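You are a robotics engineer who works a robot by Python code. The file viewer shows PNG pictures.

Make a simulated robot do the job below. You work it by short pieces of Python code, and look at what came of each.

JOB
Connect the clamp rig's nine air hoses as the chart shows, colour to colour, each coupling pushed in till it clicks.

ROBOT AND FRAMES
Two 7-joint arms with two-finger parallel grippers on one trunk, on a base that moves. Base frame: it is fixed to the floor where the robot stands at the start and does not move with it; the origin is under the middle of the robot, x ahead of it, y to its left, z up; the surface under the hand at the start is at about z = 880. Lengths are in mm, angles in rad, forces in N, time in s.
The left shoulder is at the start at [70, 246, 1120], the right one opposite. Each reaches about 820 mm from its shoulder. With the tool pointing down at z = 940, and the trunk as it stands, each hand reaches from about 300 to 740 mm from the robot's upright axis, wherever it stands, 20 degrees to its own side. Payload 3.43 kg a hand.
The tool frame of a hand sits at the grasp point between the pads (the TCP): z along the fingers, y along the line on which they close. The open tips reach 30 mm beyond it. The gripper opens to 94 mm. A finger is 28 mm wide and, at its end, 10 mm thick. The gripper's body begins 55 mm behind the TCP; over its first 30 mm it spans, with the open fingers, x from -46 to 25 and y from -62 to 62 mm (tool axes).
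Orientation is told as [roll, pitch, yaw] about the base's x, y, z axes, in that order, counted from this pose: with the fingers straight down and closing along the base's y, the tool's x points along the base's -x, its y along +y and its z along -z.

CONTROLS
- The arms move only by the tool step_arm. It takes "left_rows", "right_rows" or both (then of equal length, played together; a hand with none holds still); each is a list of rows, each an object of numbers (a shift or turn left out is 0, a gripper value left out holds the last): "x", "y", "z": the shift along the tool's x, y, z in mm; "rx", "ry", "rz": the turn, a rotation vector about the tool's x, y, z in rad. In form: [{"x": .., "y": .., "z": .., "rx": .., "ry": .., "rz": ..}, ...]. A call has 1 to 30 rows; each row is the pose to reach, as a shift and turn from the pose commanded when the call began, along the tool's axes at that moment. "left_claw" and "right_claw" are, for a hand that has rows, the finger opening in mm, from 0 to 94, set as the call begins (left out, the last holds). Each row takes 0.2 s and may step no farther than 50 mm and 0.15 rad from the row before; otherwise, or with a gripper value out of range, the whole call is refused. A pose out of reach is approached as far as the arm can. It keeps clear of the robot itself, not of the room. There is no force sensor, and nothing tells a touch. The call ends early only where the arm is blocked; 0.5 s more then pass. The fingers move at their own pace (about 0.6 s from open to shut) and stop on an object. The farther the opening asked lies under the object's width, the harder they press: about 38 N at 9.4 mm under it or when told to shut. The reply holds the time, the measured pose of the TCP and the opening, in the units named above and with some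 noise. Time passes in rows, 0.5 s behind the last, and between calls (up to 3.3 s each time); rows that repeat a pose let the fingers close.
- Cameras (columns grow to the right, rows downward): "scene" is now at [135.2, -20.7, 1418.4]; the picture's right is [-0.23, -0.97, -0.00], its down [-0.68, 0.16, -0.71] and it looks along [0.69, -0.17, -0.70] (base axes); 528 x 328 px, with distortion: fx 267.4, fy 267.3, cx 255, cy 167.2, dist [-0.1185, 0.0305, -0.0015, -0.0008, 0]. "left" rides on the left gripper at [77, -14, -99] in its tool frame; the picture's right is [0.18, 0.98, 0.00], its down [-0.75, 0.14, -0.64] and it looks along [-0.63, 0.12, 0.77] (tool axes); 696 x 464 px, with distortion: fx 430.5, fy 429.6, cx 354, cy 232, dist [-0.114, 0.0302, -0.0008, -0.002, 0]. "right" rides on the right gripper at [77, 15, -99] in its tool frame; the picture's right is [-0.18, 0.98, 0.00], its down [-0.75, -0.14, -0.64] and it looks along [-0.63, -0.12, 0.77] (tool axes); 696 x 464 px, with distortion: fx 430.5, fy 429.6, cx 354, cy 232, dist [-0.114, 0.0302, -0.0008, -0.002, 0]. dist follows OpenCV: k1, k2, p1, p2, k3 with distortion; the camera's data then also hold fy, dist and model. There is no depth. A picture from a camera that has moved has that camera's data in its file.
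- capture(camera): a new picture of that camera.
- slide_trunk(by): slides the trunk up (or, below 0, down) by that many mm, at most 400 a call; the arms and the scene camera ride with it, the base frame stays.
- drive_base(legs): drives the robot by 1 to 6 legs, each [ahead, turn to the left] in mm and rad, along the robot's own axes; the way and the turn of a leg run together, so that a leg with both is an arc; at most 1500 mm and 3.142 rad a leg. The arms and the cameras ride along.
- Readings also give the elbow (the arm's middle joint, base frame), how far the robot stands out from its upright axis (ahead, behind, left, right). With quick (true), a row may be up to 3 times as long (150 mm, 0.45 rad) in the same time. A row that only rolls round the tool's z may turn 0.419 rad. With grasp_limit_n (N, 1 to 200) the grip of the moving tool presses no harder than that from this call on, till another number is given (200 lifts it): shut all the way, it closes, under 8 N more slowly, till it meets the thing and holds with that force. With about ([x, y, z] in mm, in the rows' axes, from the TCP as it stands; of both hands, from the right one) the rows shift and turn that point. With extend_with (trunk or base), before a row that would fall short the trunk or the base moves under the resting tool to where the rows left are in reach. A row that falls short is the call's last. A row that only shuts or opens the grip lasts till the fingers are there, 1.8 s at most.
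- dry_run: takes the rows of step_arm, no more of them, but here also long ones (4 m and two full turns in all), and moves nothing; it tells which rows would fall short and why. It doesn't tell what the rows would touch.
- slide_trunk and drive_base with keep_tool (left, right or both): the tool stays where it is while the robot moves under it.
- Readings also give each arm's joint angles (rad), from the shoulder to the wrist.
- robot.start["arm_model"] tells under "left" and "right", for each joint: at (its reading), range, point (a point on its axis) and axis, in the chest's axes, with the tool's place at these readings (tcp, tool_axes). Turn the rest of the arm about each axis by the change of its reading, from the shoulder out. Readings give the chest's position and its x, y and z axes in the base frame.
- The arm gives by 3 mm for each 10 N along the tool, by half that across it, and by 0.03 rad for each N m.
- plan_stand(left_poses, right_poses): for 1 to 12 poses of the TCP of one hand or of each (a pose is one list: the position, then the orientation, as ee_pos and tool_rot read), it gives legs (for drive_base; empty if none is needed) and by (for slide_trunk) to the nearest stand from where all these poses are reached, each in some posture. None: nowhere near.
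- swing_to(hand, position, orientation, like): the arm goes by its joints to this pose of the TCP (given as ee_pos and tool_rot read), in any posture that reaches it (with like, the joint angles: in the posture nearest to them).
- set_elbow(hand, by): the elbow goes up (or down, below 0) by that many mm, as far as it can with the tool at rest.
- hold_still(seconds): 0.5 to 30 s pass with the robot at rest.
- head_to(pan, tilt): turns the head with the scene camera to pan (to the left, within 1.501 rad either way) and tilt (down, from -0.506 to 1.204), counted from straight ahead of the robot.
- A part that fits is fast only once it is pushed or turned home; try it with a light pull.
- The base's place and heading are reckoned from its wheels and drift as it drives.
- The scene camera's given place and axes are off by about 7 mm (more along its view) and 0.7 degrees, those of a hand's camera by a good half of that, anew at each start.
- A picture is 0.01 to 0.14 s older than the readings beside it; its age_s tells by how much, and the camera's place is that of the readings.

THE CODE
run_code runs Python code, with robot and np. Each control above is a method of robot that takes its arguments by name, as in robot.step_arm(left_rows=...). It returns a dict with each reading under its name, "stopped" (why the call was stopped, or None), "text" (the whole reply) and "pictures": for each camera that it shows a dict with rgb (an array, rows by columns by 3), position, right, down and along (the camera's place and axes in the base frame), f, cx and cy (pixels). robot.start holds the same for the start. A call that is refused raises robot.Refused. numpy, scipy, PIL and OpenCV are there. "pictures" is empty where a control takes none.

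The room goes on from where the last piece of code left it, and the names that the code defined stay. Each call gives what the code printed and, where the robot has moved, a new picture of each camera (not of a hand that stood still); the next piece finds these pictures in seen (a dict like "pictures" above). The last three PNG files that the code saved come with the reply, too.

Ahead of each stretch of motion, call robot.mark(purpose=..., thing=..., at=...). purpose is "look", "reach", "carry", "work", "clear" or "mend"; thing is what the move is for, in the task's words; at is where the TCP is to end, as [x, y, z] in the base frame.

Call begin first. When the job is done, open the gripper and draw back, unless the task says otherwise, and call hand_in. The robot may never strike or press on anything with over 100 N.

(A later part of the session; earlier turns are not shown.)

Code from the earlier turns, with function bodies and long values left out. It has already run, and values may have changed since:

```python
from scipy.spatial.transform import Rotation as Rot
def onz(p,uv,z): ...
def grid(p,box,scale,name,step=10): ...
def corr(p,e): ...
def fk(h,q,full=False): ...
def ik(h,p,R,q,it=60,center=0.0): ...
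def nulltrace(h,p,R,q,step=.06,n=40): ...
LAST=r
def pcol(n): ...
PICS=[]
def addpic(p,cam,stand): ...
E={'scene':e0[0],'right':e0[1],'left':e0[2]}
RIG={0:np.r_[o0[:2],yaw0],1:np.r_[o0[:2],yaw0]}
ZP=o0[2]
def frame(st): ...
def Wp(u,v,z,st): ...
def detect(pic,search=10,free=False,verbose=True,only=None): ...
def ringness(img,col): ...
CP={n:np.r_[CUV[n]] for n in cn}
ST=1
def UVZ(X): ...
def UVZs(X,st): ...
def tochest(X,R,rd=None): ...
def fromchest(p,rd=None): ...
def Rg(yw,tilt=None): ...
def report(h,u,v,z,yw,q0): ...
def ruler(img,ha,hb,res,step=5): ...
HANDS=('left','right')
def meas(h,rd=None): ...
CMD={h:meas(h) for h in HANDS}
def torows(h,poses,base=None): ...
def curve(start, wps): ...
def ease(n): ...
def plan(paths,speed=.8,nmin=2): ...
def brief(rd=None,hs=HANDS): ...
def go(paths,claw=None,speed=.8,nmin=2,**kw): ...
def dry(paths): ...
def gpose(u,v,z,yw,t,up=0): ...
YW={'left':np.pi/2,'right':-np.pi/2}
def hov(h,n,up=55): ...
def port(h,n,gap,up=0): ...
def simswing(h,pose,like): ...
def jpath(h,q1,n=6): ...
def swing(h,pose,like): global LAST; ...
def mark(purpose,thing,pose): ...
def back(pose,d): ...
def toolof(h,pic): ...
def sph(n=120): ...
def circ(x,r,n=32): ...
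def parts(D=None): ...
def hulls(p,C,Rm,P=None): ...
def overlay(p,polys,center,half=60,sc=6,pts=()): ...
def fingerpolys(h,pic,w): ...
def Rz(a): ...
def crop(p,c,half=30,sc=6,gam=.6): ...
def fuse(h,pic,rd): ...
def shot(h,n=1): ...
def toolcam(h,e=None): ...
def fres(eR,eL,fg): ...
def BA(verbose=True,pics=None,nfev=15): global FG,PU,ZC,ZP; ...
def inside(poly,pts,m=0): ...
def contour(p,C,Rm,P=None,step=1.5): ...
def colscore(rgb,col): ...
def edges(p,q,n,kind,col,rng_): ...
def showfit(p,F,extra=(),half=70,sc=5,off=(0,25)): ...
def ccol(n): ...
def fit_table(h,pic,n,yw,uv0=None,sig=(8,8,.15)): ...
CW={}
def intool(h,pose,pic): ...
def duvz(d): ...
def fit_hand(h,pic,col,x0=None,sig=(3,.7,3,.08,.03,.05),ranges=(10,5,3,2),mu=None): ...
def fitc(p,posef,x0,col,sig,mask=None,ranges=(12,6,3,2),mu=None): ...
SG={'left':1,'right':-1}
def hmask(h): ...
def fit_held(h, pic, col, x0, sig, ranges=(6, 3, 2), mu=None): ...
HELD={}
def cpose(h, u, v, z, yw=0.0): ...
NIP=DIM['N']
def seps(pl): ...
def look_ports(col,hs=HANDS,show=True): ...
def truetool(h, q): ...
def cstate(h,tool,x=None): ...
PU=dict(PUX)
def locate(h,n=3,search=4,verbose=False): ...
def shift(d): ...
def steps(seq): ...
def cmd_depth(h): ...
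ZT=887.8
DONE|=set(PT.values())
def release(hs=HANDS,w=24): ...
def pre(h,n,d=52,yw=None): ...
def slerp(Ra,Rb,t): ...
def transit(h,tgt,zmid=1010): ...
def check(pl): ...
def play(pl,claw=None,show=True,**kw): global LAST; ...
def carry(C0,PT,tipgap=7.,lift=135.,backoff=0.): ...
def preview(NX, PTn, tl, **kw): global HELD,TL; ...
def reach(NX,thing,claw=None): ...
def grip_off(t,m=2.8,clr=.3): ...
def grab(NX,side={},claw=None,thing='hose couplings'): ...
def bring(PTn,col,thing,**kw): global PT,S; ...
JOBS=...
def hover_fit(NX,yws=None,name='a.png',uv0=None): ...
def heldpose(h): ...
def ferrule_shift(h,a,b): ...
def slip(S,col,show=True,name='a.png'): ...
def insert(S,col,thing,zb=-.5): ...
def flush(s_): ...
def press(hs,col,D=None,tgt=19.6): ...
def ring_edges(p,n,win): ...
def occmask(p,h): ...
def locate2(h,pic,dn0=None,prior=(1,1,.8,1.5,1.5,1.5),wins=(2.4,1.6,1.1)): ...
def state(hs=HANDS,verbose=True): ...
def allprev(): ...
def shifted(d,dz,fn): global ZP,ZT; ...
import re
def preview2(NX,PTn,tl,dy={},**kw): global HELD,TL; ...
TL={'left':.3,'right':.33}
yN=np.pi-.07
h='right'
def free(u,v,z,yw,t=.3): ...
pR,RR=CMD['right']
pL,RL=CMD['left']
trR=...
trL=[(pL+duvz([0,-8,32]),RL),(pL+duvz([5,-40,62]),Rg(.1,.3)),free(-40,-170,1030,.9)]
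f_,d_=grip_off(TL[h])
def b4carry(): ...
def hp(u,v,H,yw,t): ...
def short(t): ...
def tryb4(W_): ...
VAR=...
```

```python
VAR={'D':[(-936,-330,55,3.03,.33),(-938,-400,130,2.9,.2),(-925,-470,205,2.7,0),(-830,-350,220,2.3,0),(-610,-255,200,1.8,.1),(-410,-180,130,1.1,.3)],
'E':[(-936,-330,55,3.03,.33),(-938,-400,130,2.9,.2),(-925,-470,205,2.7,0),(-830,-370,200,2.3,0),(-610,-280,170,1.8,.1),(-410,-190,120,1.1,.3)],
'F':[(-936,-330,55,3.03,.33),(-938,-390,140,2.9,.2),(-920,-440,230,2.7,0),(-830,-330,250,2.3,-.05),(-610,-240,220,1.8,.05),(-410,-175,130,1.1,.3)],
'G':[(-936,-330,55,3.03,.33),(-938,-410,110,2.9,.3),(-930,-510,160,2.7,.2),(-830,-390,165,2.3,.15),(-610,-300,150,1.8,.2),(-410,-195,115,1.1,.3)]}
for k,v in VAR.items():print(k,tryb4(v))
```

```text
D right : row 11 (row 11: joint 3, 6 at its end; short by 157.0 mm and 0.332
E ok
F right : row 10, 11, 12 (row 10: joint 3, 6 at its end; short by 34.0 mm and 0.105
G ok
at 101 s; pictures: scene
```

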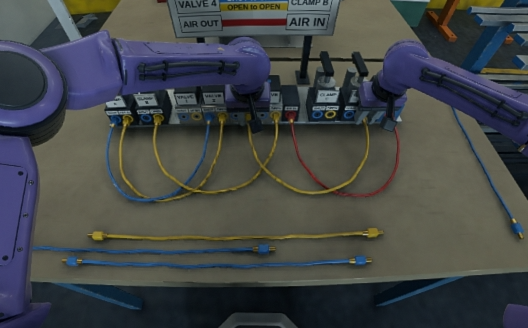

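```python
pl=plan({'left':trL,'right':trR})
if len(pl['right'])>30: pl=plan({'left':trL,'right':trR},speed=.95)
if check(pl):
    mark('reach','blue hose at the right edge, near coupling',gpose(*CP['b4N'],ZT,yN,TL['right']))
    play(pl);hover_fit({'right':'b4N'},yws={'right':yN})
```

```text
30 rows: every row is in reach
left uvz [ -41.2 -168.4 1029.4] lag [-1.2  1.6 -0.6] rotlag [-3.  0. -2.] grip 24.1 q [ 2.92  0.77  0.25  2.09 -0.81 -1.38  2.01]
right uvz [-942.5 -285.1  961.6] lag [-0.   1.  -1.1] rotlag [2. 1. 4.] grip 24.0 q [ 1.89  1.6   1.32  1.58 -0.52 -2.59 -2.06]
right b4N [-941.82 -317.2     3.08  887.46] expected [-940.3 -317.7] 108 / 113 0.15
at 108 s; pictures: scene, right, left, a.png
```

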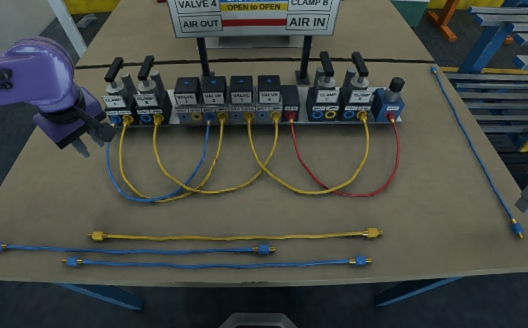

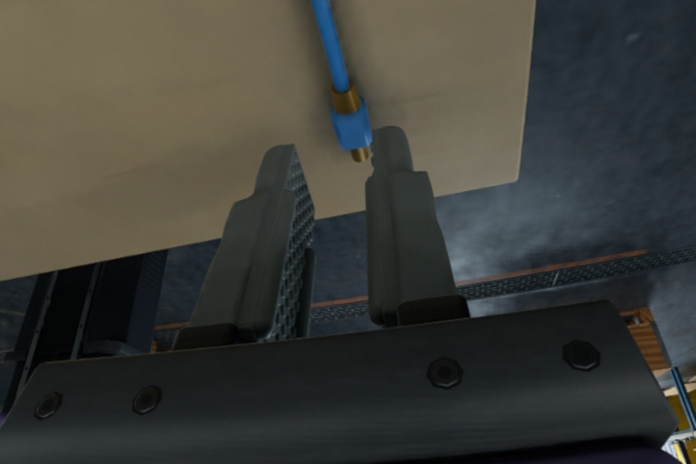

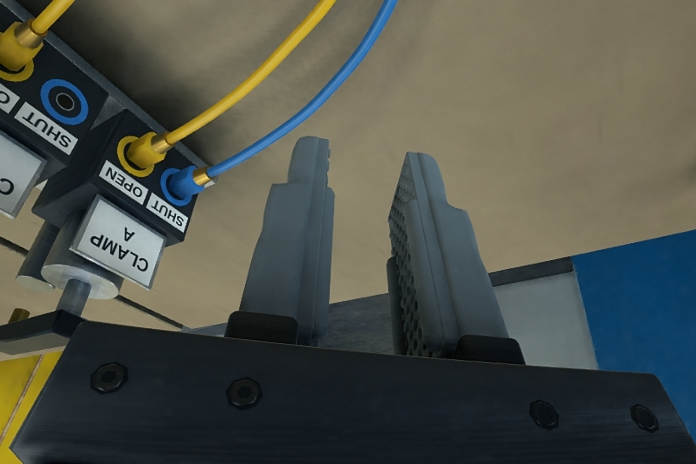

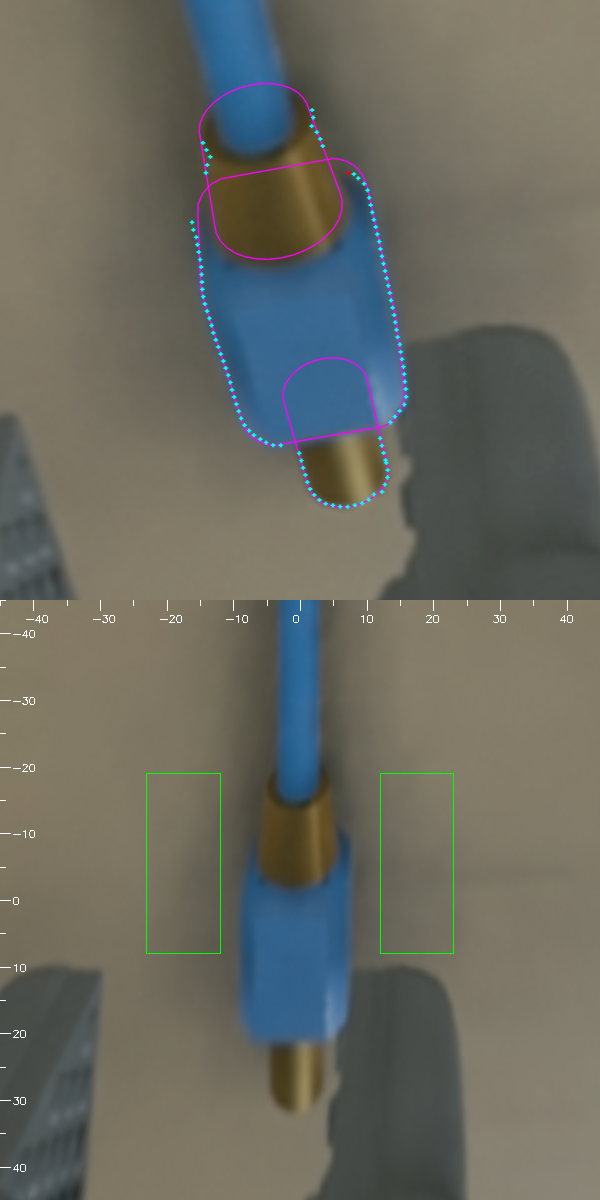

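```python
def simarm(h,poses,q,every=3,verbose=True):
    q=np.array(q,float);out=[]
    for i,(p,R) in enumerate(poses):
        pc,Rc_=tochest(p,R);q,ep,er,mg=ik(h,pc,Rc_,q);el=UVZ(fromchest(fk(h,q,True)[2][3]));out.append(el)
        if verbose and (i%every==0 or i==len(poses)-1):print(i,UVZ(p).round(),q,'err',round(ep,1),'elbow',el.round())
    return q,np.array(out)
print(simarm('right',pl['right'],[1.81,0.87,1.26,1.54,-1.19,-1.44,1.07],verbose=False)[0],LAST['right_joint angles'],UVZ(LAST['right_elbow']))
h='right';keep=CMD['right'];CMD['right']=gpose(*CW[h][:2],ZT,CW[h][2],TL[h])
VAR['H']=[(-938,-335,50,3.05,.33),(-940,-420,105,2.9,.3),(-932,-530,150,2.65,.2),(-830,-400,155,2.25,.15),(-610,-305,145,1.75,.2),(-410,-195,115,1.05,.3)]
for k in 'H':
    plc=plan({'right':[hp(*a) for a in VAR[k]]+b4carry()[-2:]},speed=.85);print(k,len(plc['right']))
    simarm('right',plc['right'],LAST['right_joint angles'])
CMD['right']=keep
```

```text
[ 1.82  1.6   1.39  1.59 -0.51 -2.59 -2.05] [1.888, 1.6, 1.321, 1.585, -0.515, -2.588, -2.056] [-903.29 -556.53 1119.9 ]
H 34
0 [-942. -307.  922.] [ 1.85  1.68  1.27  1.67 -0.68 -2.4  -2.2 ] err 0.0 elbow [-905. -579. 1110.]
3 [-939. -384.  999.] [ 1.62  1.93  1.7   1.87 -0.2  -2.86 -1.74] err 0.0 elbow [-894. -652. 1120.]
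6 [-939. -500. 1051.] [ 1.49  2.35  1.95  2.05 -0.05 -2.86 -1.74] err 0.0 elbow [-835. -759. 1146.]
9 [-887. -471. 1067.] [ 1.45  2.36  2.05  2.18 -0.09 -2.63 -1.46] err 0.0 elbow [-834. -759. 1155.]
12 [-800. -381. 1067.] [ 1.3   2.07  2.22  2.26 -0.18 -2.34 -1.01] err 0.0 elbow [-878. -685. 1168.]
15 [-682. -334. 1062.] [ 1.1   1.69  2.49  2.35 -0.25 -2.22 -0.37] err 0.0 elbow [-904. -581. 1148.]
18 [-566. -284. 1054.] [ 1.18  1.08  2.4   2.3  -0.41 -2.35  0.44] err 0.0 elbow [-865. -427. 1081.]
21 [-455. -227. 1038.] [ 1.26  0.69  2.2   2.11 -0.78 -2.23  0.85] err 0.0 elbow [-785. -341. 1064.]
24 [-391. -176. 1021.] [ 1.31  0.46  2.07  1.92 -1.07 -2.14  1.16] err 0.0 elbow [-726. -308. 1064.]
27 [-355. -142. 1007.] [ 1.38  0.32  1.96  1.75 -1.23 -2.1   1.5 ] err 0.0 elbow [-686. -292. 1077.]
30 [-329.  -93.  982.] [ 1.42  0.15  1.86  1.48 -1.36 -2.05  1.76] err 0.0 elbow [-637. -283. 1084.]
33 [-321.  -46.  945.] [ 1.38  0.03  1.85  1.2  -1.51 -1.94  1.7 ] err 0.0 elbow [-602. -284. 1074.]
at 108 s; pictures: none, as the robot has not moved
```

```python
if grab({'right':'b4N'},thing='blue hose at the right edge, near coupling'):
    plc=plan({'right':[hp(*a) for a in VAR['H'][:3]]},speed=.8)
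    if check(plc):
        mark('carry','blue hose, near coupling to valve 3 SHUT',cpose('right',PU['3s'],-NIP-7,ZP))
        play(plc)
        sc_=corr(shot('scene',2),E['scene']);grid(sc_,(330,60,528,290),5,'a.png')
```

```text
6 rows: every row is in reach
right uvz [-943.5 -301.1  914.3] lag [-0.7  1.4  0.8] rotlag [ 1. -0. -4.] grip 24.0 q [ 1.86  1.66  1.23  1.64 -0.71 -2.35 -2.24]
right before closing: off by [ 1.03 -0.3  -0.52] yaw -0.003 55 0.21
right uvz [-943.6 -301.   914.5] lag [-0.8  1.5  1. ] rotlag [ 0.  2. -3.] grip 13.9 q [ 1.86  1.66  1.23  1.64 -0.71 -2.35 -2.24]
right held [ 16.63  -0.18 -26.43] [-0.  0.] 47 0.39 nominal [14.8 25.7]
10 rows: every row is in reach
right uvz [-933.3 -529.9 1063.8] lag [-1.3  0.1  1. ] rotlag [-4. -1.  2.] grip 13.9 q [ 1.36  2.52  2.01  2.09 -0.23 -2.54 -2.02]
at 113 s; pictures: scene, right, b.png, a.png
```

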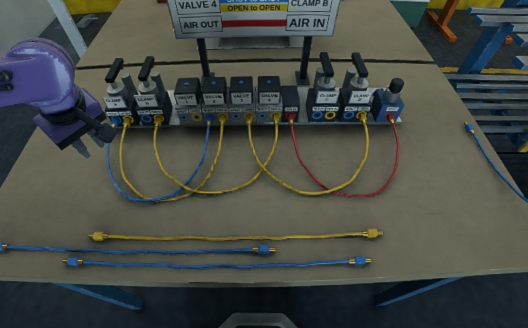

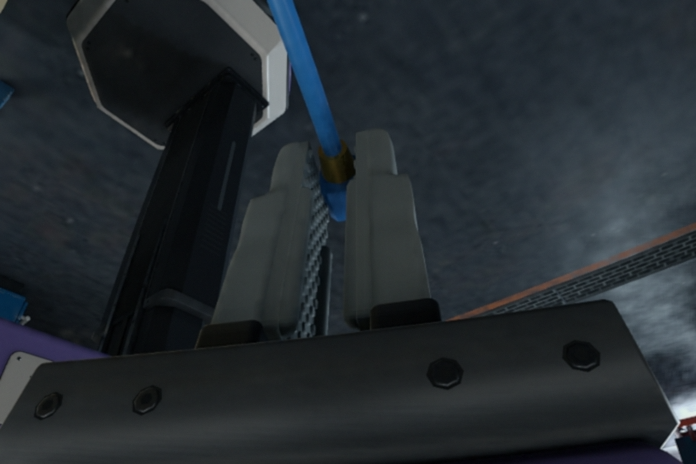

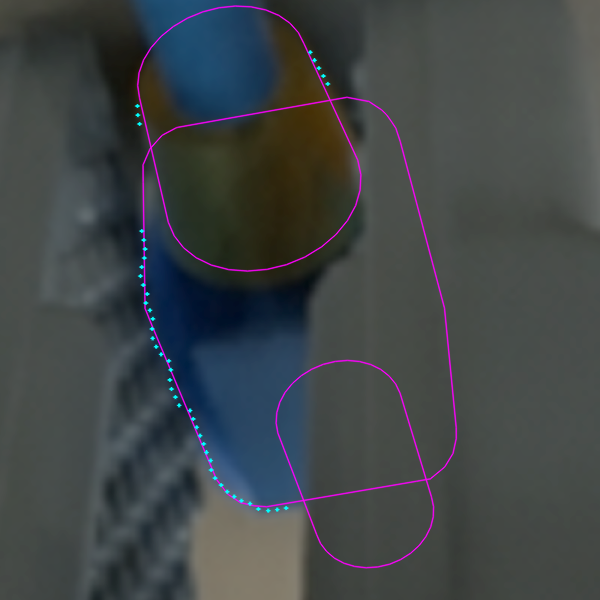

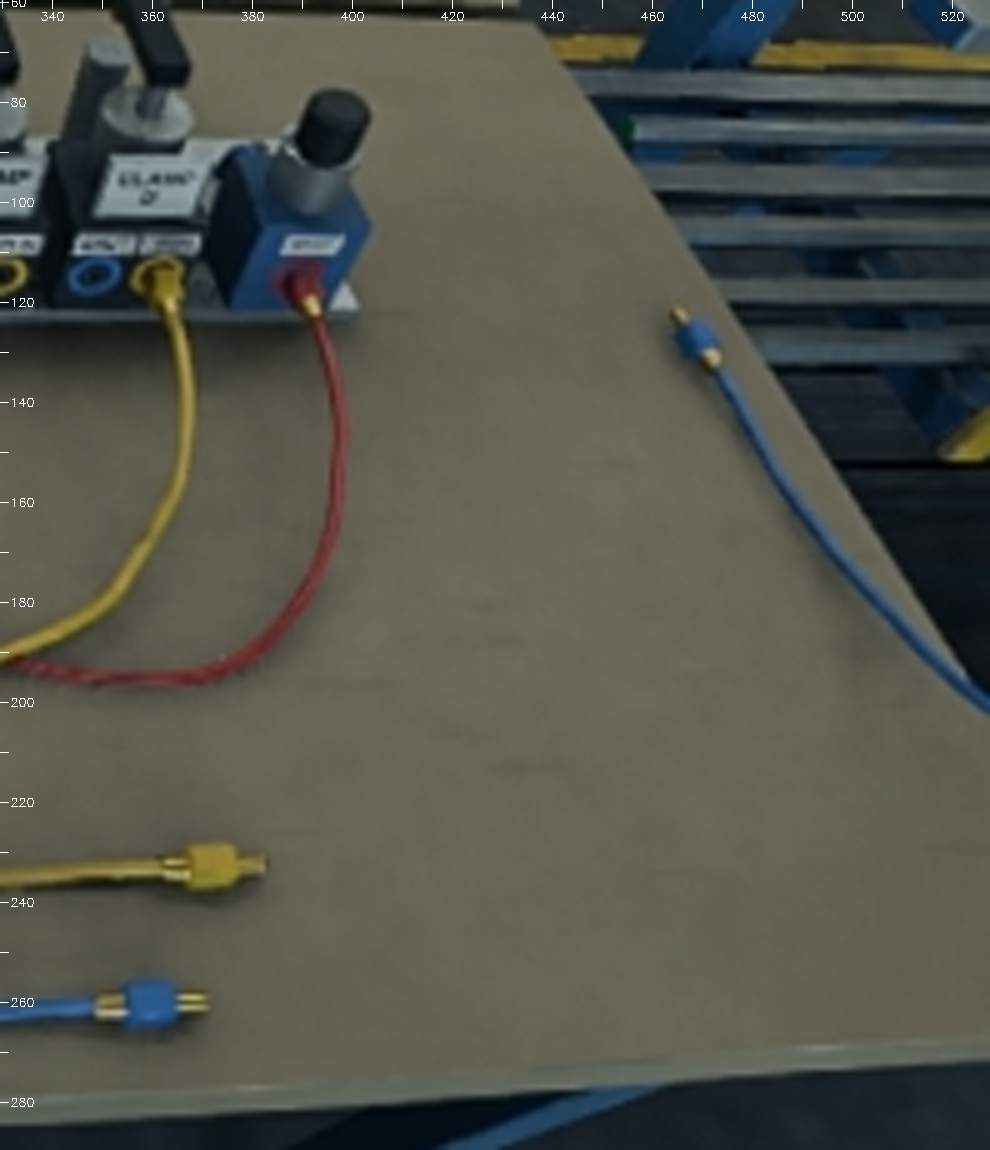

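```python
print('far end',UVZ(onz(sc_,[469,127.5],ZT)))
def chestT(rd): return np.array(rd['chest axes']).T,np.array(rd['chest position'],float)
def ride(call):
    global LAST
    A0,c0_=chestT(LAST);LAST=call();A1,c1=chestT(LAST)
    for h in HANDS:
        p,R=CMD[h];CMD[h]=(A1@A0.T@(p-c0_)+c1,A1@A0.T@R)
    print(LAST['stopped'],LAST['robot x, y, heading'],LAST['chest position']);brief()
A=np.array(LAST['chest axes'])[0]
mark('carry','blue hose, drawn toward the front of the table',(CMD['right'][0]-80*A,None))
ride(lambda:robot.drive_base(legs=[[-80,0]]))
RIG[2]=RIG[1].copy();ST=2
print('robot uv',UVZ(np.array(LAST['chest position'])))
sp=shot('scene',3);q=addpic(sp,'scene',2);detect(q,8,verbose=False);print({n:tuple(d['c'].round(1).tolist()) for n,d in q['rings'].items() if n not in DONE})
PICS.pop()
lp=shot('left',3);ql=locate2('left',lp,prior=(4,4,4,4,4,4),wins=(3,2.4,1.6,1.1));print(ql['info'])
print('left true - reading',UVZ(truetool('left',ql)[0])-UVZ(meas('left')[0]))
sc_=corr(sp,E['scene']);grid(sc_,(330,60,528,290),5,'a.png')
```

```text
far end [-977.21  -17.89  887.8 ]
None [78.5, -206.6, -0.119] [83.8, -208.7, 1122.4]
left uvz [ -39.8 -248.8 1028.2] lag [-1.1 -1.2 -0.2] rotlag [-3.  0. -1.] grip 24.1 q [ 2.92  0.78  0.26  2.09 -0.82 -1.39  2.02]
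right uvz [-930.3 -610.5 1063.8] lag [-0.3 -1.2  2.1] rotlag [-2. -1.  4.] grip 13.9 q [ 1.36  2.52  2.01  2.09 -0.23 -2.54 -2.02]
robot uv [-363.64 -713.91 1122.4 ]
{'Bs': (-1.6, 0.7), '4s': (-1.1, 0.1), 'Cs': (-1.0, -0.5), 'Co': (-1.1, -0.2), 'Ds': (-1.0, -0.5)}
arcs {'As': 38, 'Ao': 39, 'Bs': 44} dn [ 0.7  0.8 -0.7 -0.7 -0.2  0.5] med 0.05
left true - reading [-0.07 -0.72  1.44]
at 114 s; pictures: scene, right, left, a.png
```

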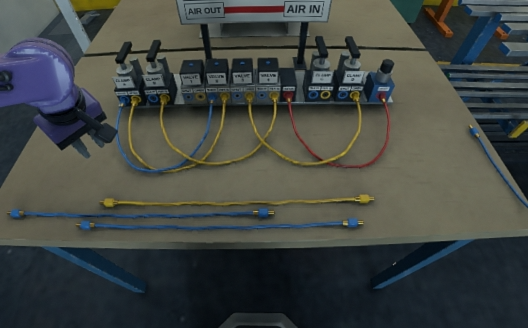

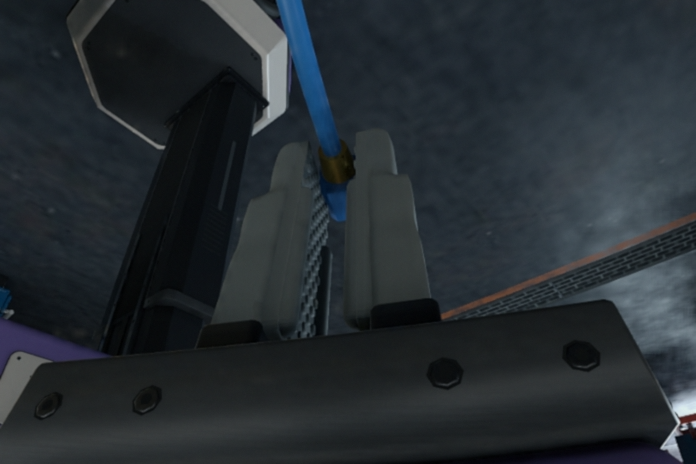

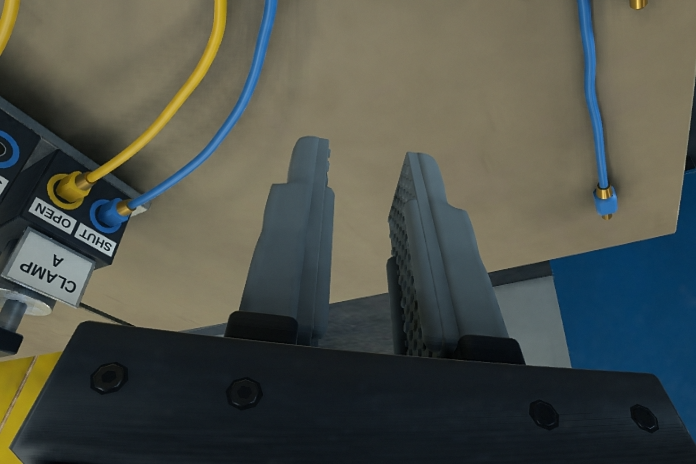

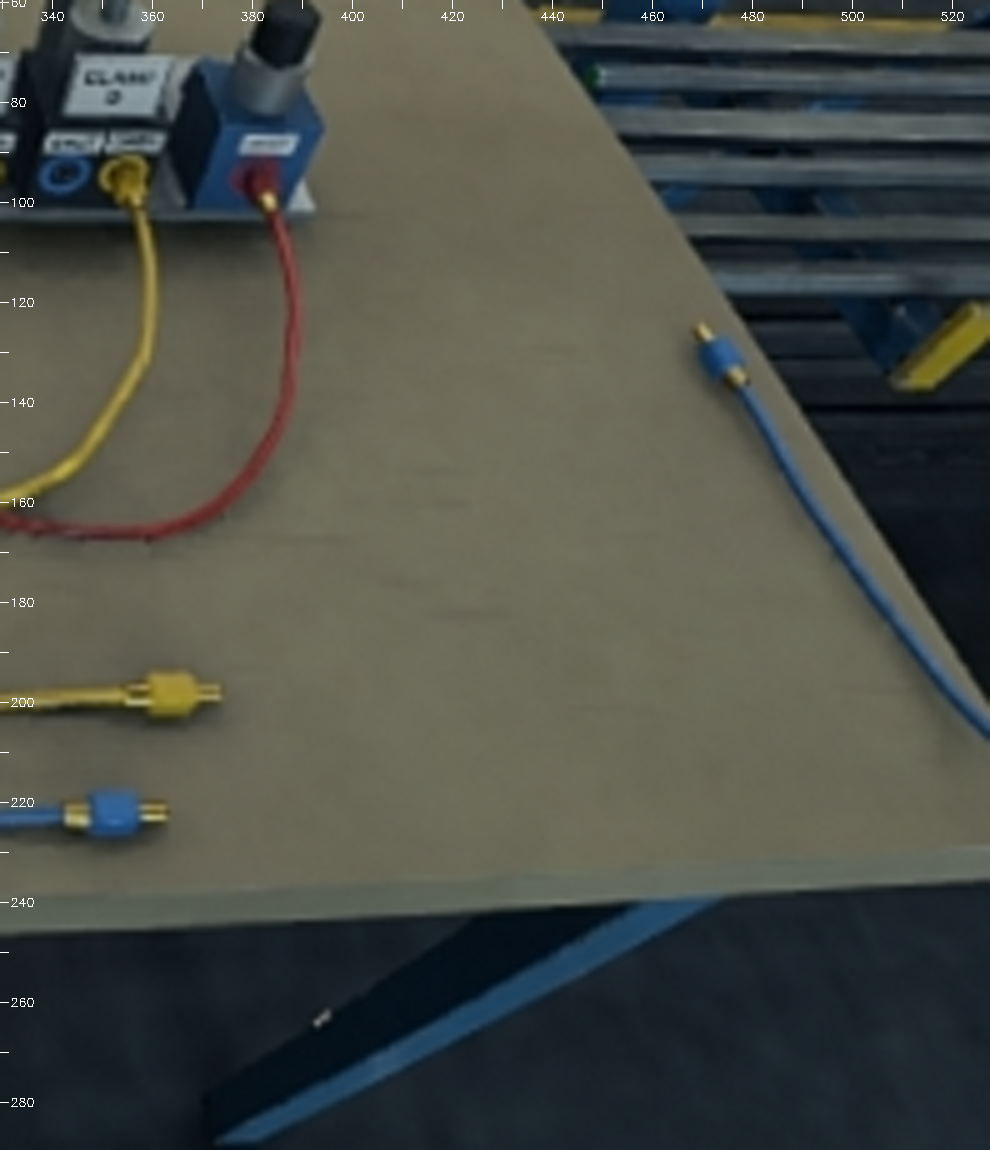

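```python
print('far end',UVZ(onz(sc_,[473.5,131],ZT)),'edge',UVZ(onz(sc_,[481.5,129],880)))
for h,old in(('left',trL[-1]),('right',hp(*VAR['H'][2]))): CMD[h]=(old[0]+duvz([2.2,-80.5,0]),old[1])
brief()
h='right'
LAYC=(-282,-270,1.58)
def layplan(W_,speed=.85): return plan({'right':[hp(*a) for a in W_]+[cpose('right',LAYC[0]-3,LAYC[1]-6,ZT+30,LAYC[2]+.04),cpose('right',LAYC[0],LAYC[1],ZT+1.2,LAYC[2])]},speed=speed)
V2={'a':[(-865,-570,145,2.9,.12),(-760,-480,145,2.85,.05),(-600,-430,135,2.5,.1),(-400,-415,115,2.05,.25)],
    'b':[(-865,-560,135,2.85,.05),(-760,-470,125,2.75,0),(-600,-415,115,2.45,.05),(-400,-410,105,2.0,.25)]}
for k,v in V2.items():
    plc=layplan(v);print(k,end=' ');check(plc);simarm('right',plc['right'],LAST['right_joint angles'],4)
```

```text
far end [-983.   -112.83  887.8 ] edge [-1022.57   -98.     880.  ]
left uvz [ -39.8 -248.8 1028.2] lag [-2.   1.7 -1.8] rotlag [-3.  1. -3.] grip 24.1 q [ 2.92  0.78  0.26  2.09 -0.82 -1.39  2.02]
right uvz [-930.3 -610.5 1063.8] lag [-0.5  0.   1. ] rotlag [-2.  0.  2.] grip 13.9 q [ 1.36  2.52  2.01  2.09 -0.23 -2.54 -2.02]
a 23 rows: every row is in reach
0 [-925. -608. 1062.] [ 1.38  2.53  2.01  2.11 -0.23 -2.54 -2.03] err 0.0 elbow [-795. -869. 1178.]
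4 [-822. -531. 1058.] [ 1.44  2.37  2.12  2.41 -0.24 -2.37 -1.9 ] err 0.0 elbow [-827. -841. 1163.]
8 [-682. -449. 1054.] [ 1.05  1.81  2.57  2.5  -0.25 -2.22 -1.14] err 0.0 elbow [-896. -691. 1171.]
12 [-520. -425. 1042.] [ 1.26  0.93  2.29  2.43 -0.26 -2.47  0.13] err 0.0 elbow [-835. -468. 1082.]
16 [-370. -390. 1017.] [ 1.23  0.43  2.1   2.17 -0.73 -2.25  0.51] err 0.0 elbow [-716. -390. 1046.]
20 [-301. -275.  943.] [ 1.04  0.18  2.12  1.73 -1.23 -2.13  0.4 ] err 0.0 elbow [-645. -394.  989.]
22 [-299. -270.  915.] [ 0.98  0.17  2.11  1.7  -1.33 -2.08  0.37] err 0.0 elbow [-643. -403.  973.]
b 23 rows: every row is in reach
0 [-925. -607. 1061.] [ 1.39  2.53  2.    2.12 -0.23 -2.54 -2.03] err 0.0 elbow [-795. -870. 1176.]
4 [-822. -520. 1043.] [ 1.54  2.35  2.02  2.44 -0.37 -2.32 -1.85] err 0.0 elbow [-832. -839. 1142.]
8 [-685. -436. 1033.] [ 1.23  1.77  2.32  2.51 -0.42 -2.17 -1.08] err 2.8 elbow [-899. -685. 1154.]
12 [-525. -413. 1025.] [ 1.29  0.98  2.19  2.43 -0.39 -2.38  0.04] err 0.0 elbow [-842. -476. 1088.]
16 [-372. -390. 1010.] [ 1.29  0.48  2.03  2.18 -0.78 -2.13  0.46] err 0.0 elbow [-728. -391. 1061.]
20 [-301. -275.  943.] [ 1.13  0.23  2.02  1.72 -1.21 -2.    0.36] err 0.0 elbow [-659. -385. 1011.]
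22 [-299. -270.  915.] [ 1.07  0.23  2.01  1.7  -1.3  -1.95  0.34] err 0.0 elbow [-657. -392.  996.]
at 114 s; pictures: scene
```

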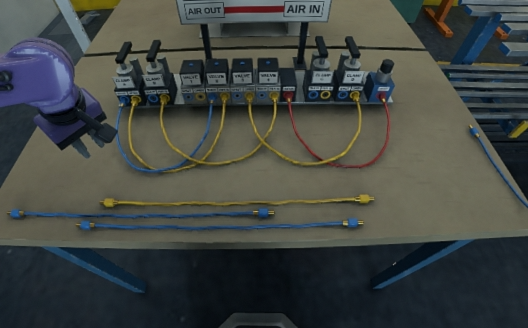

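```python
p,R=tochest(*CMD['right'])
tr=nulltrace('right',p,R,LAST['right_joint angles'],step=.15,n=8)
plc=layplan([(-865,-560,135,2.85,.05),(-760,-462,128,2.75,0),(-600,-408,118,2.45,.05),(-400,-410,105,2.0,.25)])
for k,q,mg,el in tr[::2]:
    if mg>-.02:
        qe,els=simarm('right',plc['right'],q,verbose=False);print(k,q,round(mg,2),el.round(),'-> end',qe,els[-1].round(),els[:,2].min().round())
    else: print(k,q,round(mg,2),el.round())
```

```text
-8 [ 1.55  2.46  1.96  2.09  0.36 -3.26 -1.31] -0.39 [-137. -450.   16.]
-6 [ 1.56  2.46  1.96  2.09  0.18 -3.08 -1.48] -0.22 [-137. -450.   14.]
-4 [ 1.53  2.47  1.97  2.09  0.02 -2.91 -1.66] -0.05 [-139. -448.   21.]
-2 [ 1.46  2.49  1.99  2.09 -0.12 -2.73 -1.84] 0.07 [-141. -443.   35.] -> end [ 1.3   0.3   1.78  1.7  -1.23 -1.68  0.27] [-676. -375. 1051.] 1051.0
1 [ 1.3   2.55  2.01  2.09 -0.27 -2.45 -2.11] 0.02 [-144. -430.   72.] -> end [ 0.98  0.18  2.1   1.7  -1.33 -2.07  0.37] [-644. -402.  974.] 974.0
3 [ 1.17  2.6   2.03  2.09 -0.33 -2.26 -2.28] -0.04 [-141. -417.  104.]
5 [ 1.02  2.67  2.04  2.09 -0.35 -2.08 -2.45] -0.1 [-133. -402.  140.]
7 [ 0.86  2.74  2.03  2.09 -0.35 -1.91 -2.62] -0.18 [-116. -384.  177.]
at 114 s; pictures: none, as the robot has not moved
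```

```python
plc=plan({'right':[hp(*a) for a in [(-865,-560,135,2.85,.05),(-760,-462,128,2.75,0),(-600,-408,118,2.45,.05),(-385,-400,105,2.0,.25)]]},speed=.8)
if check(plc):
    mark('carry','blue hose to the front of the rig',cpose('right',*LAYC[:2],ZT,LAYC[2]))
    play(plc);print('elbow',UVZ(LAST['right_elbow']))
    sc_=corr(shot('scene',2),E['scene']);grid(sc_,(200,60,528,260),4,'a.png')
```

```text
19 rows: every row is in reach
right uvz [-383.6 -403.  1015.9] lag [ 1.4 -3.  -1.9] rotlag [-6. -3.  0.] grip 13.9 q [ 1.51  0.57  1.87  2.21 -0.73 -1.94  0.26]
elbow [-749.16 -397.28 1117.4 ]
at 119 s; pictures: scene, right, a.png
```

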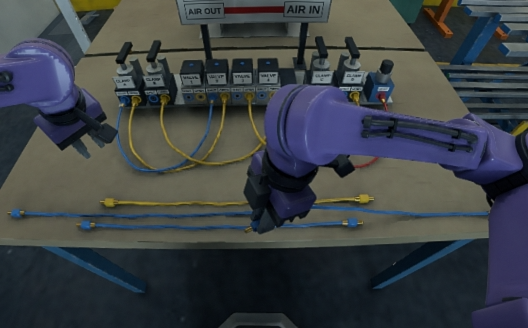

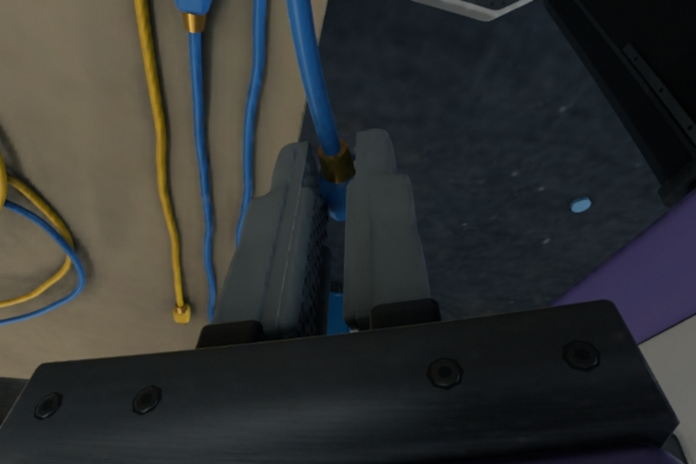

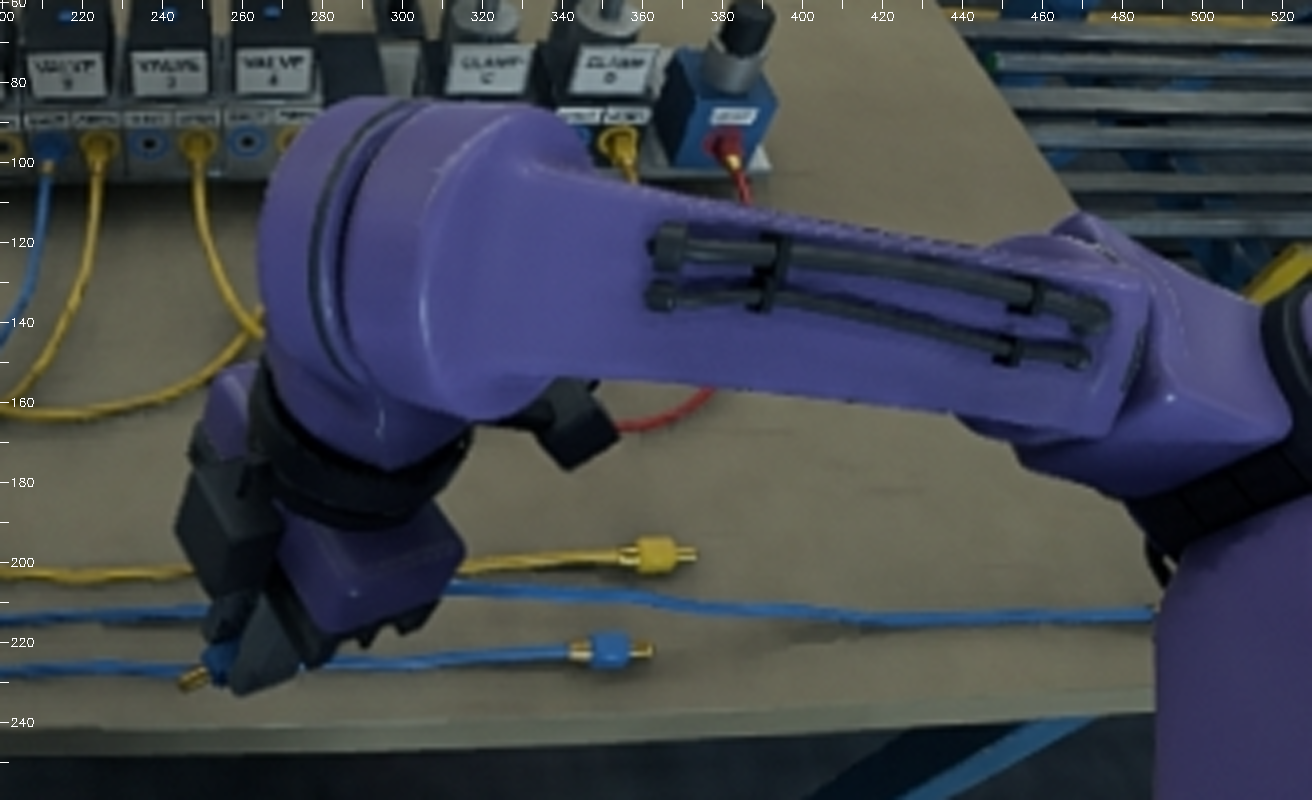

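```python
print('far end approx',UVZ(onz(sc_,[495,212],ZT)))
LAYC=(-280,-266,1.6)
plc=plan({'right':[hp(-345,-310,100,1.85,.3),cpose('right',LAYC[0]-18,LAYC[1]-2,ZT+55,LAYC[2]+.08),cpose('right',LAYC[0]-2,LAYC[1],ZT+14,LAYC[2]),cpose('right',LAYC[0],LAYC[1],ZT+1.,LAYC[2])]},speed=.6)
simarm('right',plc['right'],LAST['right_joint angles'],5)
if check(plc):
    mark('carry','blue hose to the front of the rig',plc['right'][-1])
    play(plc);print('elbow',UVZ(LAST['right_elbow']))
    sc_=corr(shot('scene',2),E['scene']);grid(sc_,(200,60,528,260),4,'a.png')
```

```text
far end approx [-911.29 -359.7   887.8 ]
0 [-383. -394. 1018.] [ 1.51  0.57  1.88  2.19 -0.73 -1.94  0.25] err 0.0 elbow [-750. -395. 1115.]
5 [-330. -284.  998.] [ 1.44  0.37  1.86  1.77 -0.92 -1.87  0.18] err 0.0 elbow [-697. -374. 1095.]
10 [-297. -266.  915.] [ 1.29  0.28  1.79  1.68 -1.22 -1.69  0.23] err 0.0 elbow [-672. -375. 1050.]
11 rows: every row is in reach
right uvz [-297.1 -268.7  916.1] lag [-0.5 -3.   0.9] rotlag [-5.  0.  1.] grip 13.9 q [ 1.28  0.28  1.79  1.68 -1.23 -1.71  0.24]
elbow [-671.26 -376.82 1046.7 ]
at 121 s; pictures: scene, right, a.png
```

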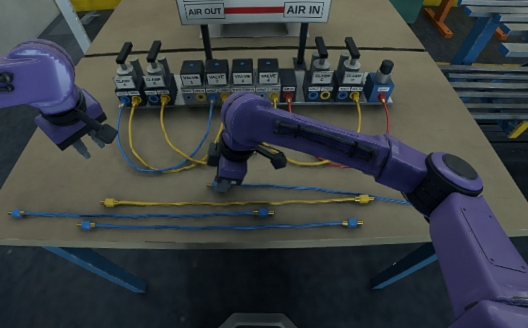

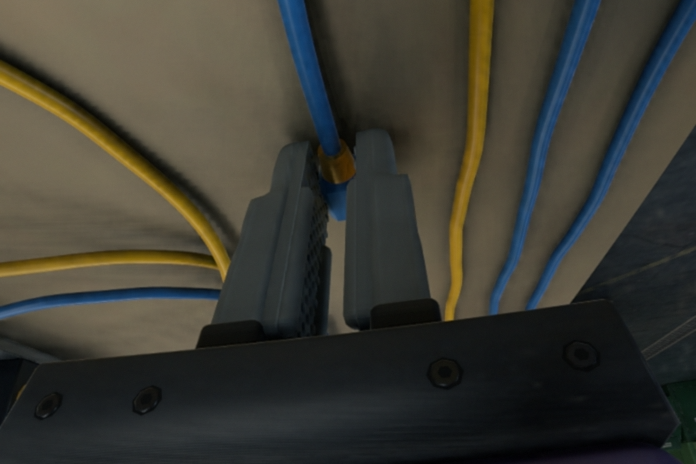

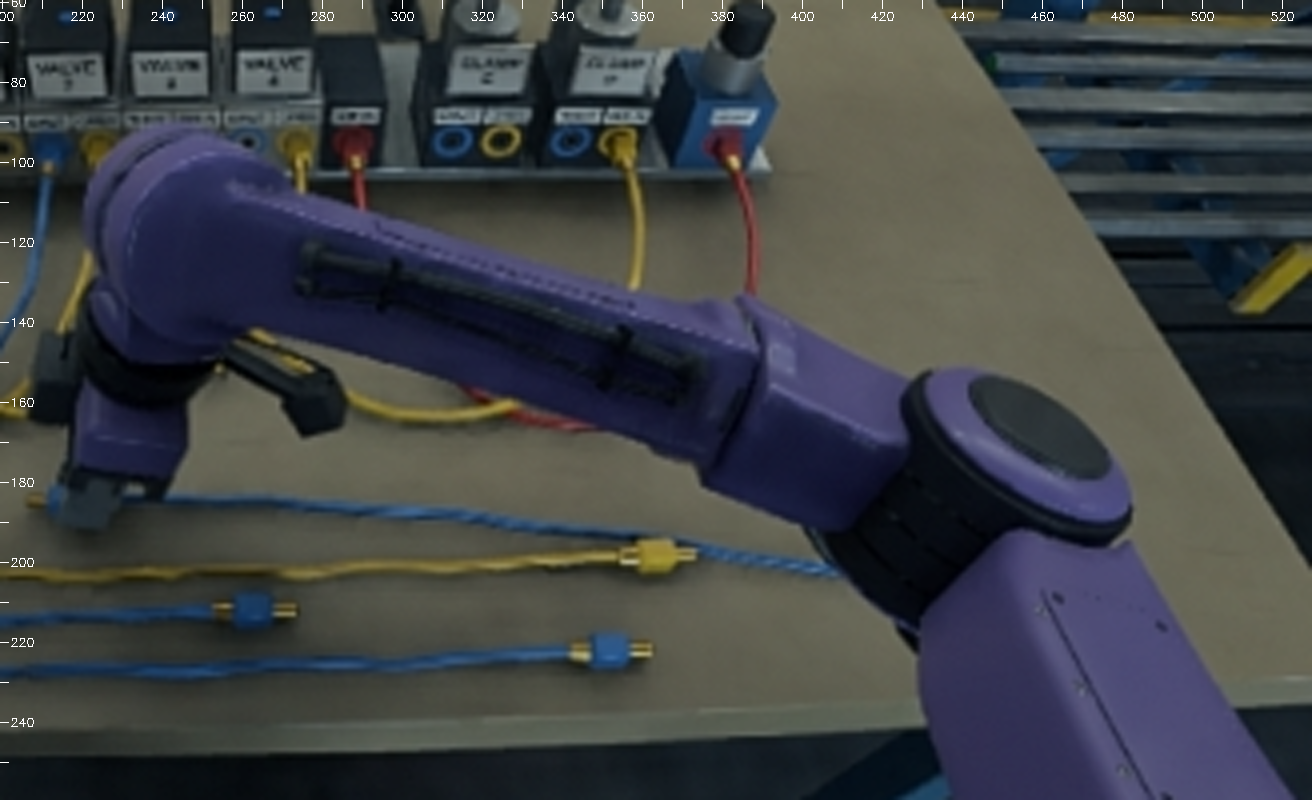

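```python
pts=np.array([UVZ(onz(sc_,uv,883.5))[:2] for uv in[(243,184),(290,186.5),(330,190.5),(380,197.5),(407,201.5)]]);print(pts)
N0=cstate('right',meas('right'))[2][:2];Lh=np.linalg.norm(np.diff(np.vstack([N0,pts]),axis=0),axis=1).sum();dv=pts[-1]-pts[-2];dv/=np.linalg.norm(dv)
CP['b4L']=N0;CP['b4R']=pts[-1]+dv*(568-Lh);yF=np.arctan2(dv[0],dv[1]);print(CP['b4L'],CP['b4R'],yF)
TLn={'left':.3,'right':.3}
def b4cycle(yL,yR,mid):
    global TL,HELD
    sv_=(dict(TL),dict(HELD));TL=dict(TLn)
    pR,RR=CMD['right']
    tr={'right':[(pR+duvz([-8,0,35]),RR),(pR+duvz([-60,0,80]),Rg(1.3,.3))]+mid+[pre('right','b4R',yw=yR)],
        'left':[free(-120,-255,1030,1.2),free(-260,-266,1010,1.5),pre('left','b4L',yw=yL)]}
    pl=plan(tr,speed=.95)
    for h in HANDS:f_,d_=grip_off(TL[h]);HELD[h]=np.array([f_,0,-d_,0,0])
    yw={'left':yL,'right':yR};C0={h:np.r_[CP['b4'+h[0].upper()],yw[h]] for h in HANDS};PTn={'left':'3s','right':'Ds'};cw=carry(C0,PTn,lift=145)
    paths={h:pl[h][1::2]+[pl[h][-1],gpose(*C0[h][:2],ZT,yw[h],TL[h])]+cw[h]+[cpose(h,PU[PTn[h]],-NIP+22,ZP)] for h in HANDS}
    print(len(pl['left']),len(paths['left']),short(robot.dry_run(**{h+'_rows':torows(h,w) for h,w in paths.items()})['text']))
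    TL,HELD=sv_;return pl
plx=b4cycle(1.6,yF,[free(-560,-270,1020,0),free(-760,-320,1005,-1.2)])
simarm('right',plx['right'],LAST['right_joint angles'],4);
```

```text
[[-340.57 -264.69]
 [-447.33 -273.78]
 [-537.2  -286.72]
 [-648.91 -308.5 ]
 [-709.74 -321.09]]
[-280.6  -269.01] [-840.95 -348.26] -1.7749693454664621
28 22 right : row 13, 14, 15, 16, 17 (row 13: joint 7 at its end; short by 2.0 mm and 0.175
0 [-298. -266.  926.] [ 1.3   0.29  1.81  1.68 -1.2  -1.72  0.24] err 0.0 elbow [-672. -376. 1054.]
4 [-373. -266.  999.] [ 1.49  0.52  1.81  1.9  -1.05 -1.79  0.7 ] err 0.0 elbow [-737. -390. 1110.]
8 [-460. -266. 1014.] [ 1.6   0.79  1.75  2.09 -1.06 -1.81  1.2 ] err 0.0 elbow [-801. -432. 1137.]
12 [-545. -269. 1020.] [ 1.72  1.01  1.66  2.19 -1.04 -1.89  1.67] err 0.0 elbow [-844. -480. 1153.]
16 [-642. -284. 1018.] [ 1.81  1.24  1.57  2.25 -0.99 -2.03  2.1 ] err 0.0 elbow [-878. -540. 1152.]
20 [-736. -312. 1009.] [ 1.85  1.46  1.5   2.24 -0.93 -2.21  2.51] err 0.0 elbow [-897. -599. 1139.]
24 [-797. -334.  982.] [ 1.83  1.56  1.43  2.18 -0.9  -2.32  2.96] err 0.0 elbow [-901. -627. 1128.]
27 [-812. -342.  963.] [ 1.73  1.58  1.48  2.14 -0.92 -2.3   3.  ] err 0.0 elbow [-902. -633. 1125.]
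at 121 s; pictures: scene
```

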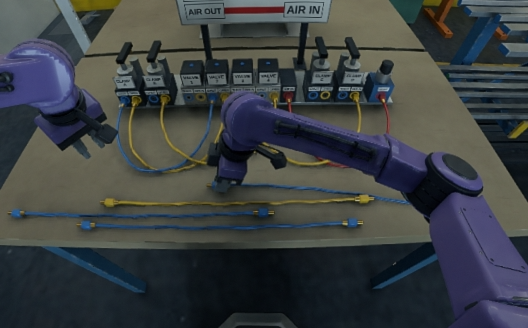

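```python
p,R=tochest(*CMD['right'])
tr=nulltrace('right',p,R,LAST['right_joint angles'],step=.15,n=18)
for k,q,mg,el in tr:
    if k<0 and k%2==0:
        qe,els=simarm('right',plx['right'],q,verbose=False);er=Rot.from_matrix(fk('right',qe)[1]@tochest(*plx['right'][-1])[1].T).magnitude()
        print(k,q,round(mg,2),'elbow z',round(el[2]+1120),'-> end',qe,round(er,3),els[-1].round())
```

```text
-18 [ 2.35 -0.15  0.66  1.67  0.05 -0.67 -0.8 ] 0.25 elbow z 1304 -> end [ 2.66 -0.22 -0.55  2.14  0.41 -0.71  1.34] 0.0 [-566. -496. 1366.]
-16 [ 2.29 -0.07  0.73  1.67 -0.17 -0.7  -0.64] 0.33 elbow z 1293 -> end [ 2.68 -0.19 -0.53  2.14  0.34 -0.71  1.4 ] 0.0 [-575. -500. 1370.]
-14 [ 2.21  0.01  0.81  1.67 -0.37 -0.75 -0.48] 0.41 elbow z 1277 -> end [ 2.72 -0.12 -0.5   2.14  0.19 -0.7   1.51] 0.0 [-593. -509. 1377.]
-12 [ 2.12  0.09  0.91  1.67 -0.56 -0.82 -0.32] 0.49 elbow z 1257 -> end [ 2.54  1.59  0.67  2.14 -0.92 -2.33  3.  ] 0.128 [-902. -633. 1121.]
-10 [ 2.01  0.16  1.02  1.67 -0.73 -0.93 -0.19] 0.56 elbow z 1231 -> end [ 2.54  1.59  0.67  2.14 -0.92 -2.33  3.  ] 0.128 [-902. -633. 1121.]
-8 [ 1.89  0.23  1.16  1.67 -0.87 -1.06 -0.07] 0.63 elbow z 1199 -> end [ 2.54  1.59  0.67  2.14 -0.92 -2.33  3.  ] 0.128 [-902. -633. 1121.]
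-6 [ 1.75  0.27  1.31  1.67 -0.99 -1.21  0.03] 0.67 elbow z 1162 -> end [ 2.54  1.59  0.67  2.14 -0.92 -2.33  3.  ] 0.128 [-902. -633. 1121.]
-4 [ 1.59  0.3   1.47  1.67 -1.08 -1.36  0.11] 0.7 elbow z 1123 -> end [ 2.29  1.59  0.91  2.14 -0.92 -2.32  3.  ] 0.122 [-902. -633. 1123.]
-2 [ 1.44  0.3   1.63  1.67 -1.16 -1.53  0.18] 0.71 elbow z 1084 -> end [ 1.99  1.59  1.22  2.14 -0.92 -2.31  3.  ] 0.117 [-902. -633. 1124.]
at 121 s; pictures: none, as the robot has not moved
```

```python
pR,RR=CMD['right'];liftR=[(pR+duvz([-5,0,35]),RR),(pR+duvz([-40,0,95]),Rg(1.45,.3))]
q1,_=simarm('right',liftR,LAST['right_joint angles'],verbose=False)
TL['right']=.3;tgt=pre('right','b4R',d=62,yw=yF);TL['right']=.33
qT=ik('right',*tochest(*tgt),[2.75,.45,0.,2.14,-.6,-1.15,2.5]);print(qT);qT=qT[0]
for t in np.linspace(0,1,11):
    pp,RRr,P,A=fk('right',q1+(qT-q1)*t,True);print(round(t,1),UVZ(fromchest(pp)).round(),RRr[:,2],'elbow',UVZ(fromchest(P[3])).round())
```

```text
(array([ 2.97,  0.45, -0.27,  2.14, -0.65, -1.04,  2.33]), np.float64(2.836517472379521), 0.008118268236818747, np.float64(0.0))
0.0 [-337. -266. 1010.] [ 0.03  0.29 -0.96] elbow [-701. -375. 1109.]
0.1 [-346. -280.  983.] [ 0.03  0.17 -0.98] elbow [-702. -376. 1144.]
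0.2 [-372. -287.  956.] [ 0.04  0.05 -1.  ] elbow [-703. -381. 1178.]
0.3 [-412. -286.  934.] [ 0.04 -0.07 -1.  ] elbow [-706. -391. 1212.]
0.4 [-462. -282.  919.] [ 0.03 -0.18 -0.98] elbow [-710. -406. 1244.]
0.5 [-521. -277.  914.] [ 0.01 -0.27 -0.96] elbow [-715. -425. 1274.]
0.6 [-583. -276.  917.] [-0.01 -0.33 -0.94] elbow [-720. -449. 1302.]
0.7 [-646. -281.  928.] [-0.04 -0.36 -0.93] elbow [-726. -477. 1326.]
0.8 [-707. -294.  942.] [-0.06 -0.36 -0.93] elbow [-732. -509. 1347.]
0.9 [-762. -315.  957.] [-0.07 -0.34 -0.94] elbow [-739. -544. 1362.]
1.0 [-809. -343.  970.] [-0.06 -0.29 -0.95] elbow [-745. -582. 1373.]
at 121 s; pictures: none, as the robot has not moved
```

```python
plx=b4cycle(1.6,-1.58,[free(-560,-270,1020,0),free(-760,-320,1005,-1.15)])
t=robot.dry_run(**{h+'_rows':torows(h,plx[h]) for h in plx})['text'];print(t)
qe,els=simarm('right',plx['right'],LAST['right_joint angles'],verbose=False);print(qe,els[:,2].min())
```

```text
26 21 right : row 13, 14, 15, 16, 17 (row 13: joint 1, 7 at its end; short by 2.0 mm and 0.192
right hand would fall short: row 25, 26 (row 25: joint 1, 7 at its end (1 is at the shoulder); short by 2.0 mm and 0.244 rad; another posture of the arm reaches the last pose; with extend_with the robot looks for a place from which the rows are in reach)
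[ 1.79  1.64  1.42  2.2  -1.   -2.24  2.89] 1053.8434224482548
at 121 s; pictures: scene
```

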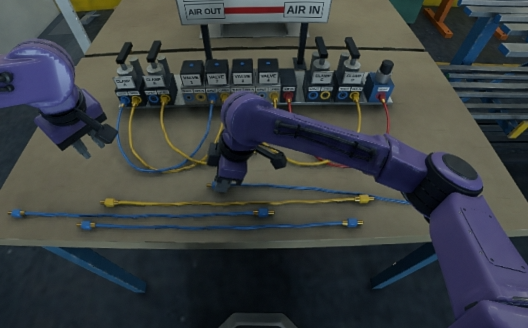

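```python
def tryR(mid,yR,t,d=52):
    sv_=TL['right'];TL['right']=t;pR,RR=CMD['right']
    w=[(pR+duvz([-8,0,35]),RR),(pR+duvz([-60,0,70]),Rg(1.3,.3))]+mid+[pre('right','b4R',d=d,yw=yR)]
    pl=plan({'right':w},speed=1.5)['right'];g=gpose(*CP['b4R'],ZT,yR,t)
    rest=[g,(g[0]+duvz([10,0,65]),g[1]),free(-790,-260,1050,yR*.78,t),free(-700,-110,1045,yR*.4,t),gpose(PU['Ds'],-55,ZP+28,0,t),gpose(PU['Ds'],-2,ZP,0,t)]
    TL['right']=sv_
    return len(pl),short(robot.dry_run(right_rows=torows('right',pl+rest))['text'])
M={'m1':[free(-560,-270,1000,0),free(-760,-320,985,-1.15)],
   'm2':[free(-500,-230,1000,-.6),free(-680,-260,990,-1.55)],
   'm3':[free(-600,-230,990,.6),free(-820,-260,985,-.6)],
   'm4':[free(-480,-260,985,-.9),free(-620,-300,980,-1.6)],
   'm5':[free(-560,-180,1010,0),free(-760,-200,1000,-1.3)]}
for k,mid in M.items():
    for yR in(-1.58,-1.75):
        for t in(.3,.38): print(k,yR,t,*tryR(mid,yR,t))
```

```text
m1 -1.58 0.3 18 right : row 18, 19, 20, 21 (row 18: joint 1, 7 at its end; short by 2.0 mm and 0.209
m1 -1.58 0.38 18 right : row 18, 19, 20, 21 (row 18: joint 7 at its end; short by 0.0 mm and 0.227
m1 -1.75 0.3 19 right : row 17, 18, 19, 20, 21 (row 17: joint 7 at its end; short by 1.0 mm and 0.244
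m1 -1.75 0.38 19 right : row 17, 18, 20, 21 (row 17: joint 7 at its end; short by 1.0 mm and 0.157
m2 -1.58 0.3 20 right : row 18, 19, 20, 21, 22, 23 (row 18: joint 3, 7 at its end; short by 7.0 mm and 0.0
m2 -1.58 0.38 20 right : row 19, 20, 21, 22, 23 (row 19: joint 3, 7 at its end; short by 27.0 mm and 0.017
m2 -1.75 0.3 20 right : row 19, 20, 21, 22 (row 19: joint 3, 7 at its end; short by 14.0 mm and 0.0
m2 -1.75 0.38 20 right : row 21, 22 (row 21: joint 3, 7 at its end; short by 53.0 mm and 0.0
m3 -1.58 0.3 18 right : row 18, 19, 20, 21 (row 18: joint 1, 7 at its end; short by 2.0 mm and 0.209
m3 -1.58 0.38 18 right : row 18, 19, 20, 21 (row 18: joint 7 at its end; short by 0.0 mm and 0.227
m3 -1.75 0.3 19 right : row 17, 18, 19, 20, 21 (row 17: joint 7 at its end; short by 1.0 mm and 0.297
m3 -1.75 0.38 19 right : row 17, 18, 20, 21 (row 17: joint 3, 7 at its end; short by 2.0 mm and 0.157
m4 -1.58 0.3 21 right : row 19, 20, 21, 22, 23, 24 (row 19: joint 3, 7 at its end; short by 6.0 mm and 0.0
m4 -1.58 0.38 21 right : row 20, 21, 22, 23, 24 (row 20: joint 3, 7 at its end; short by 27.0 mm and 0.017
m4 -1.75 0.3 21 right : row 20, 21, 22, 23 (row 20: joint 3, 7 at its end; short by 13.0 mm and 0.0
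m4 -1.75 0.38 21 right : row 22, 23 (row 22: joint 3, 7 at its end; short by 51.0 mm and 0.0
m5 -1.58 0.3 19 right : row 18, 19, 20, 21, 22 (row 18: joint 7 at its end; short by 2.0 mm and 0.314
m5 -1.58 0.38 19 right : row 18, 19, 20, 21, 22 (row 18: joint 7 at its end; short by 1.0 mm and 0.244
m5 -1.75 0.3 19 right : row 18, 19, 20, 21 (row 18: joint 3, 7 at its end; short by 31.0 mm and 0.035
m5 -1.75 0.38 19 right : row 20, 21 (row 20: joint 3, 7 at its end; short by 55.0 mm and 0.0
at 121 s; pictures: scene
```

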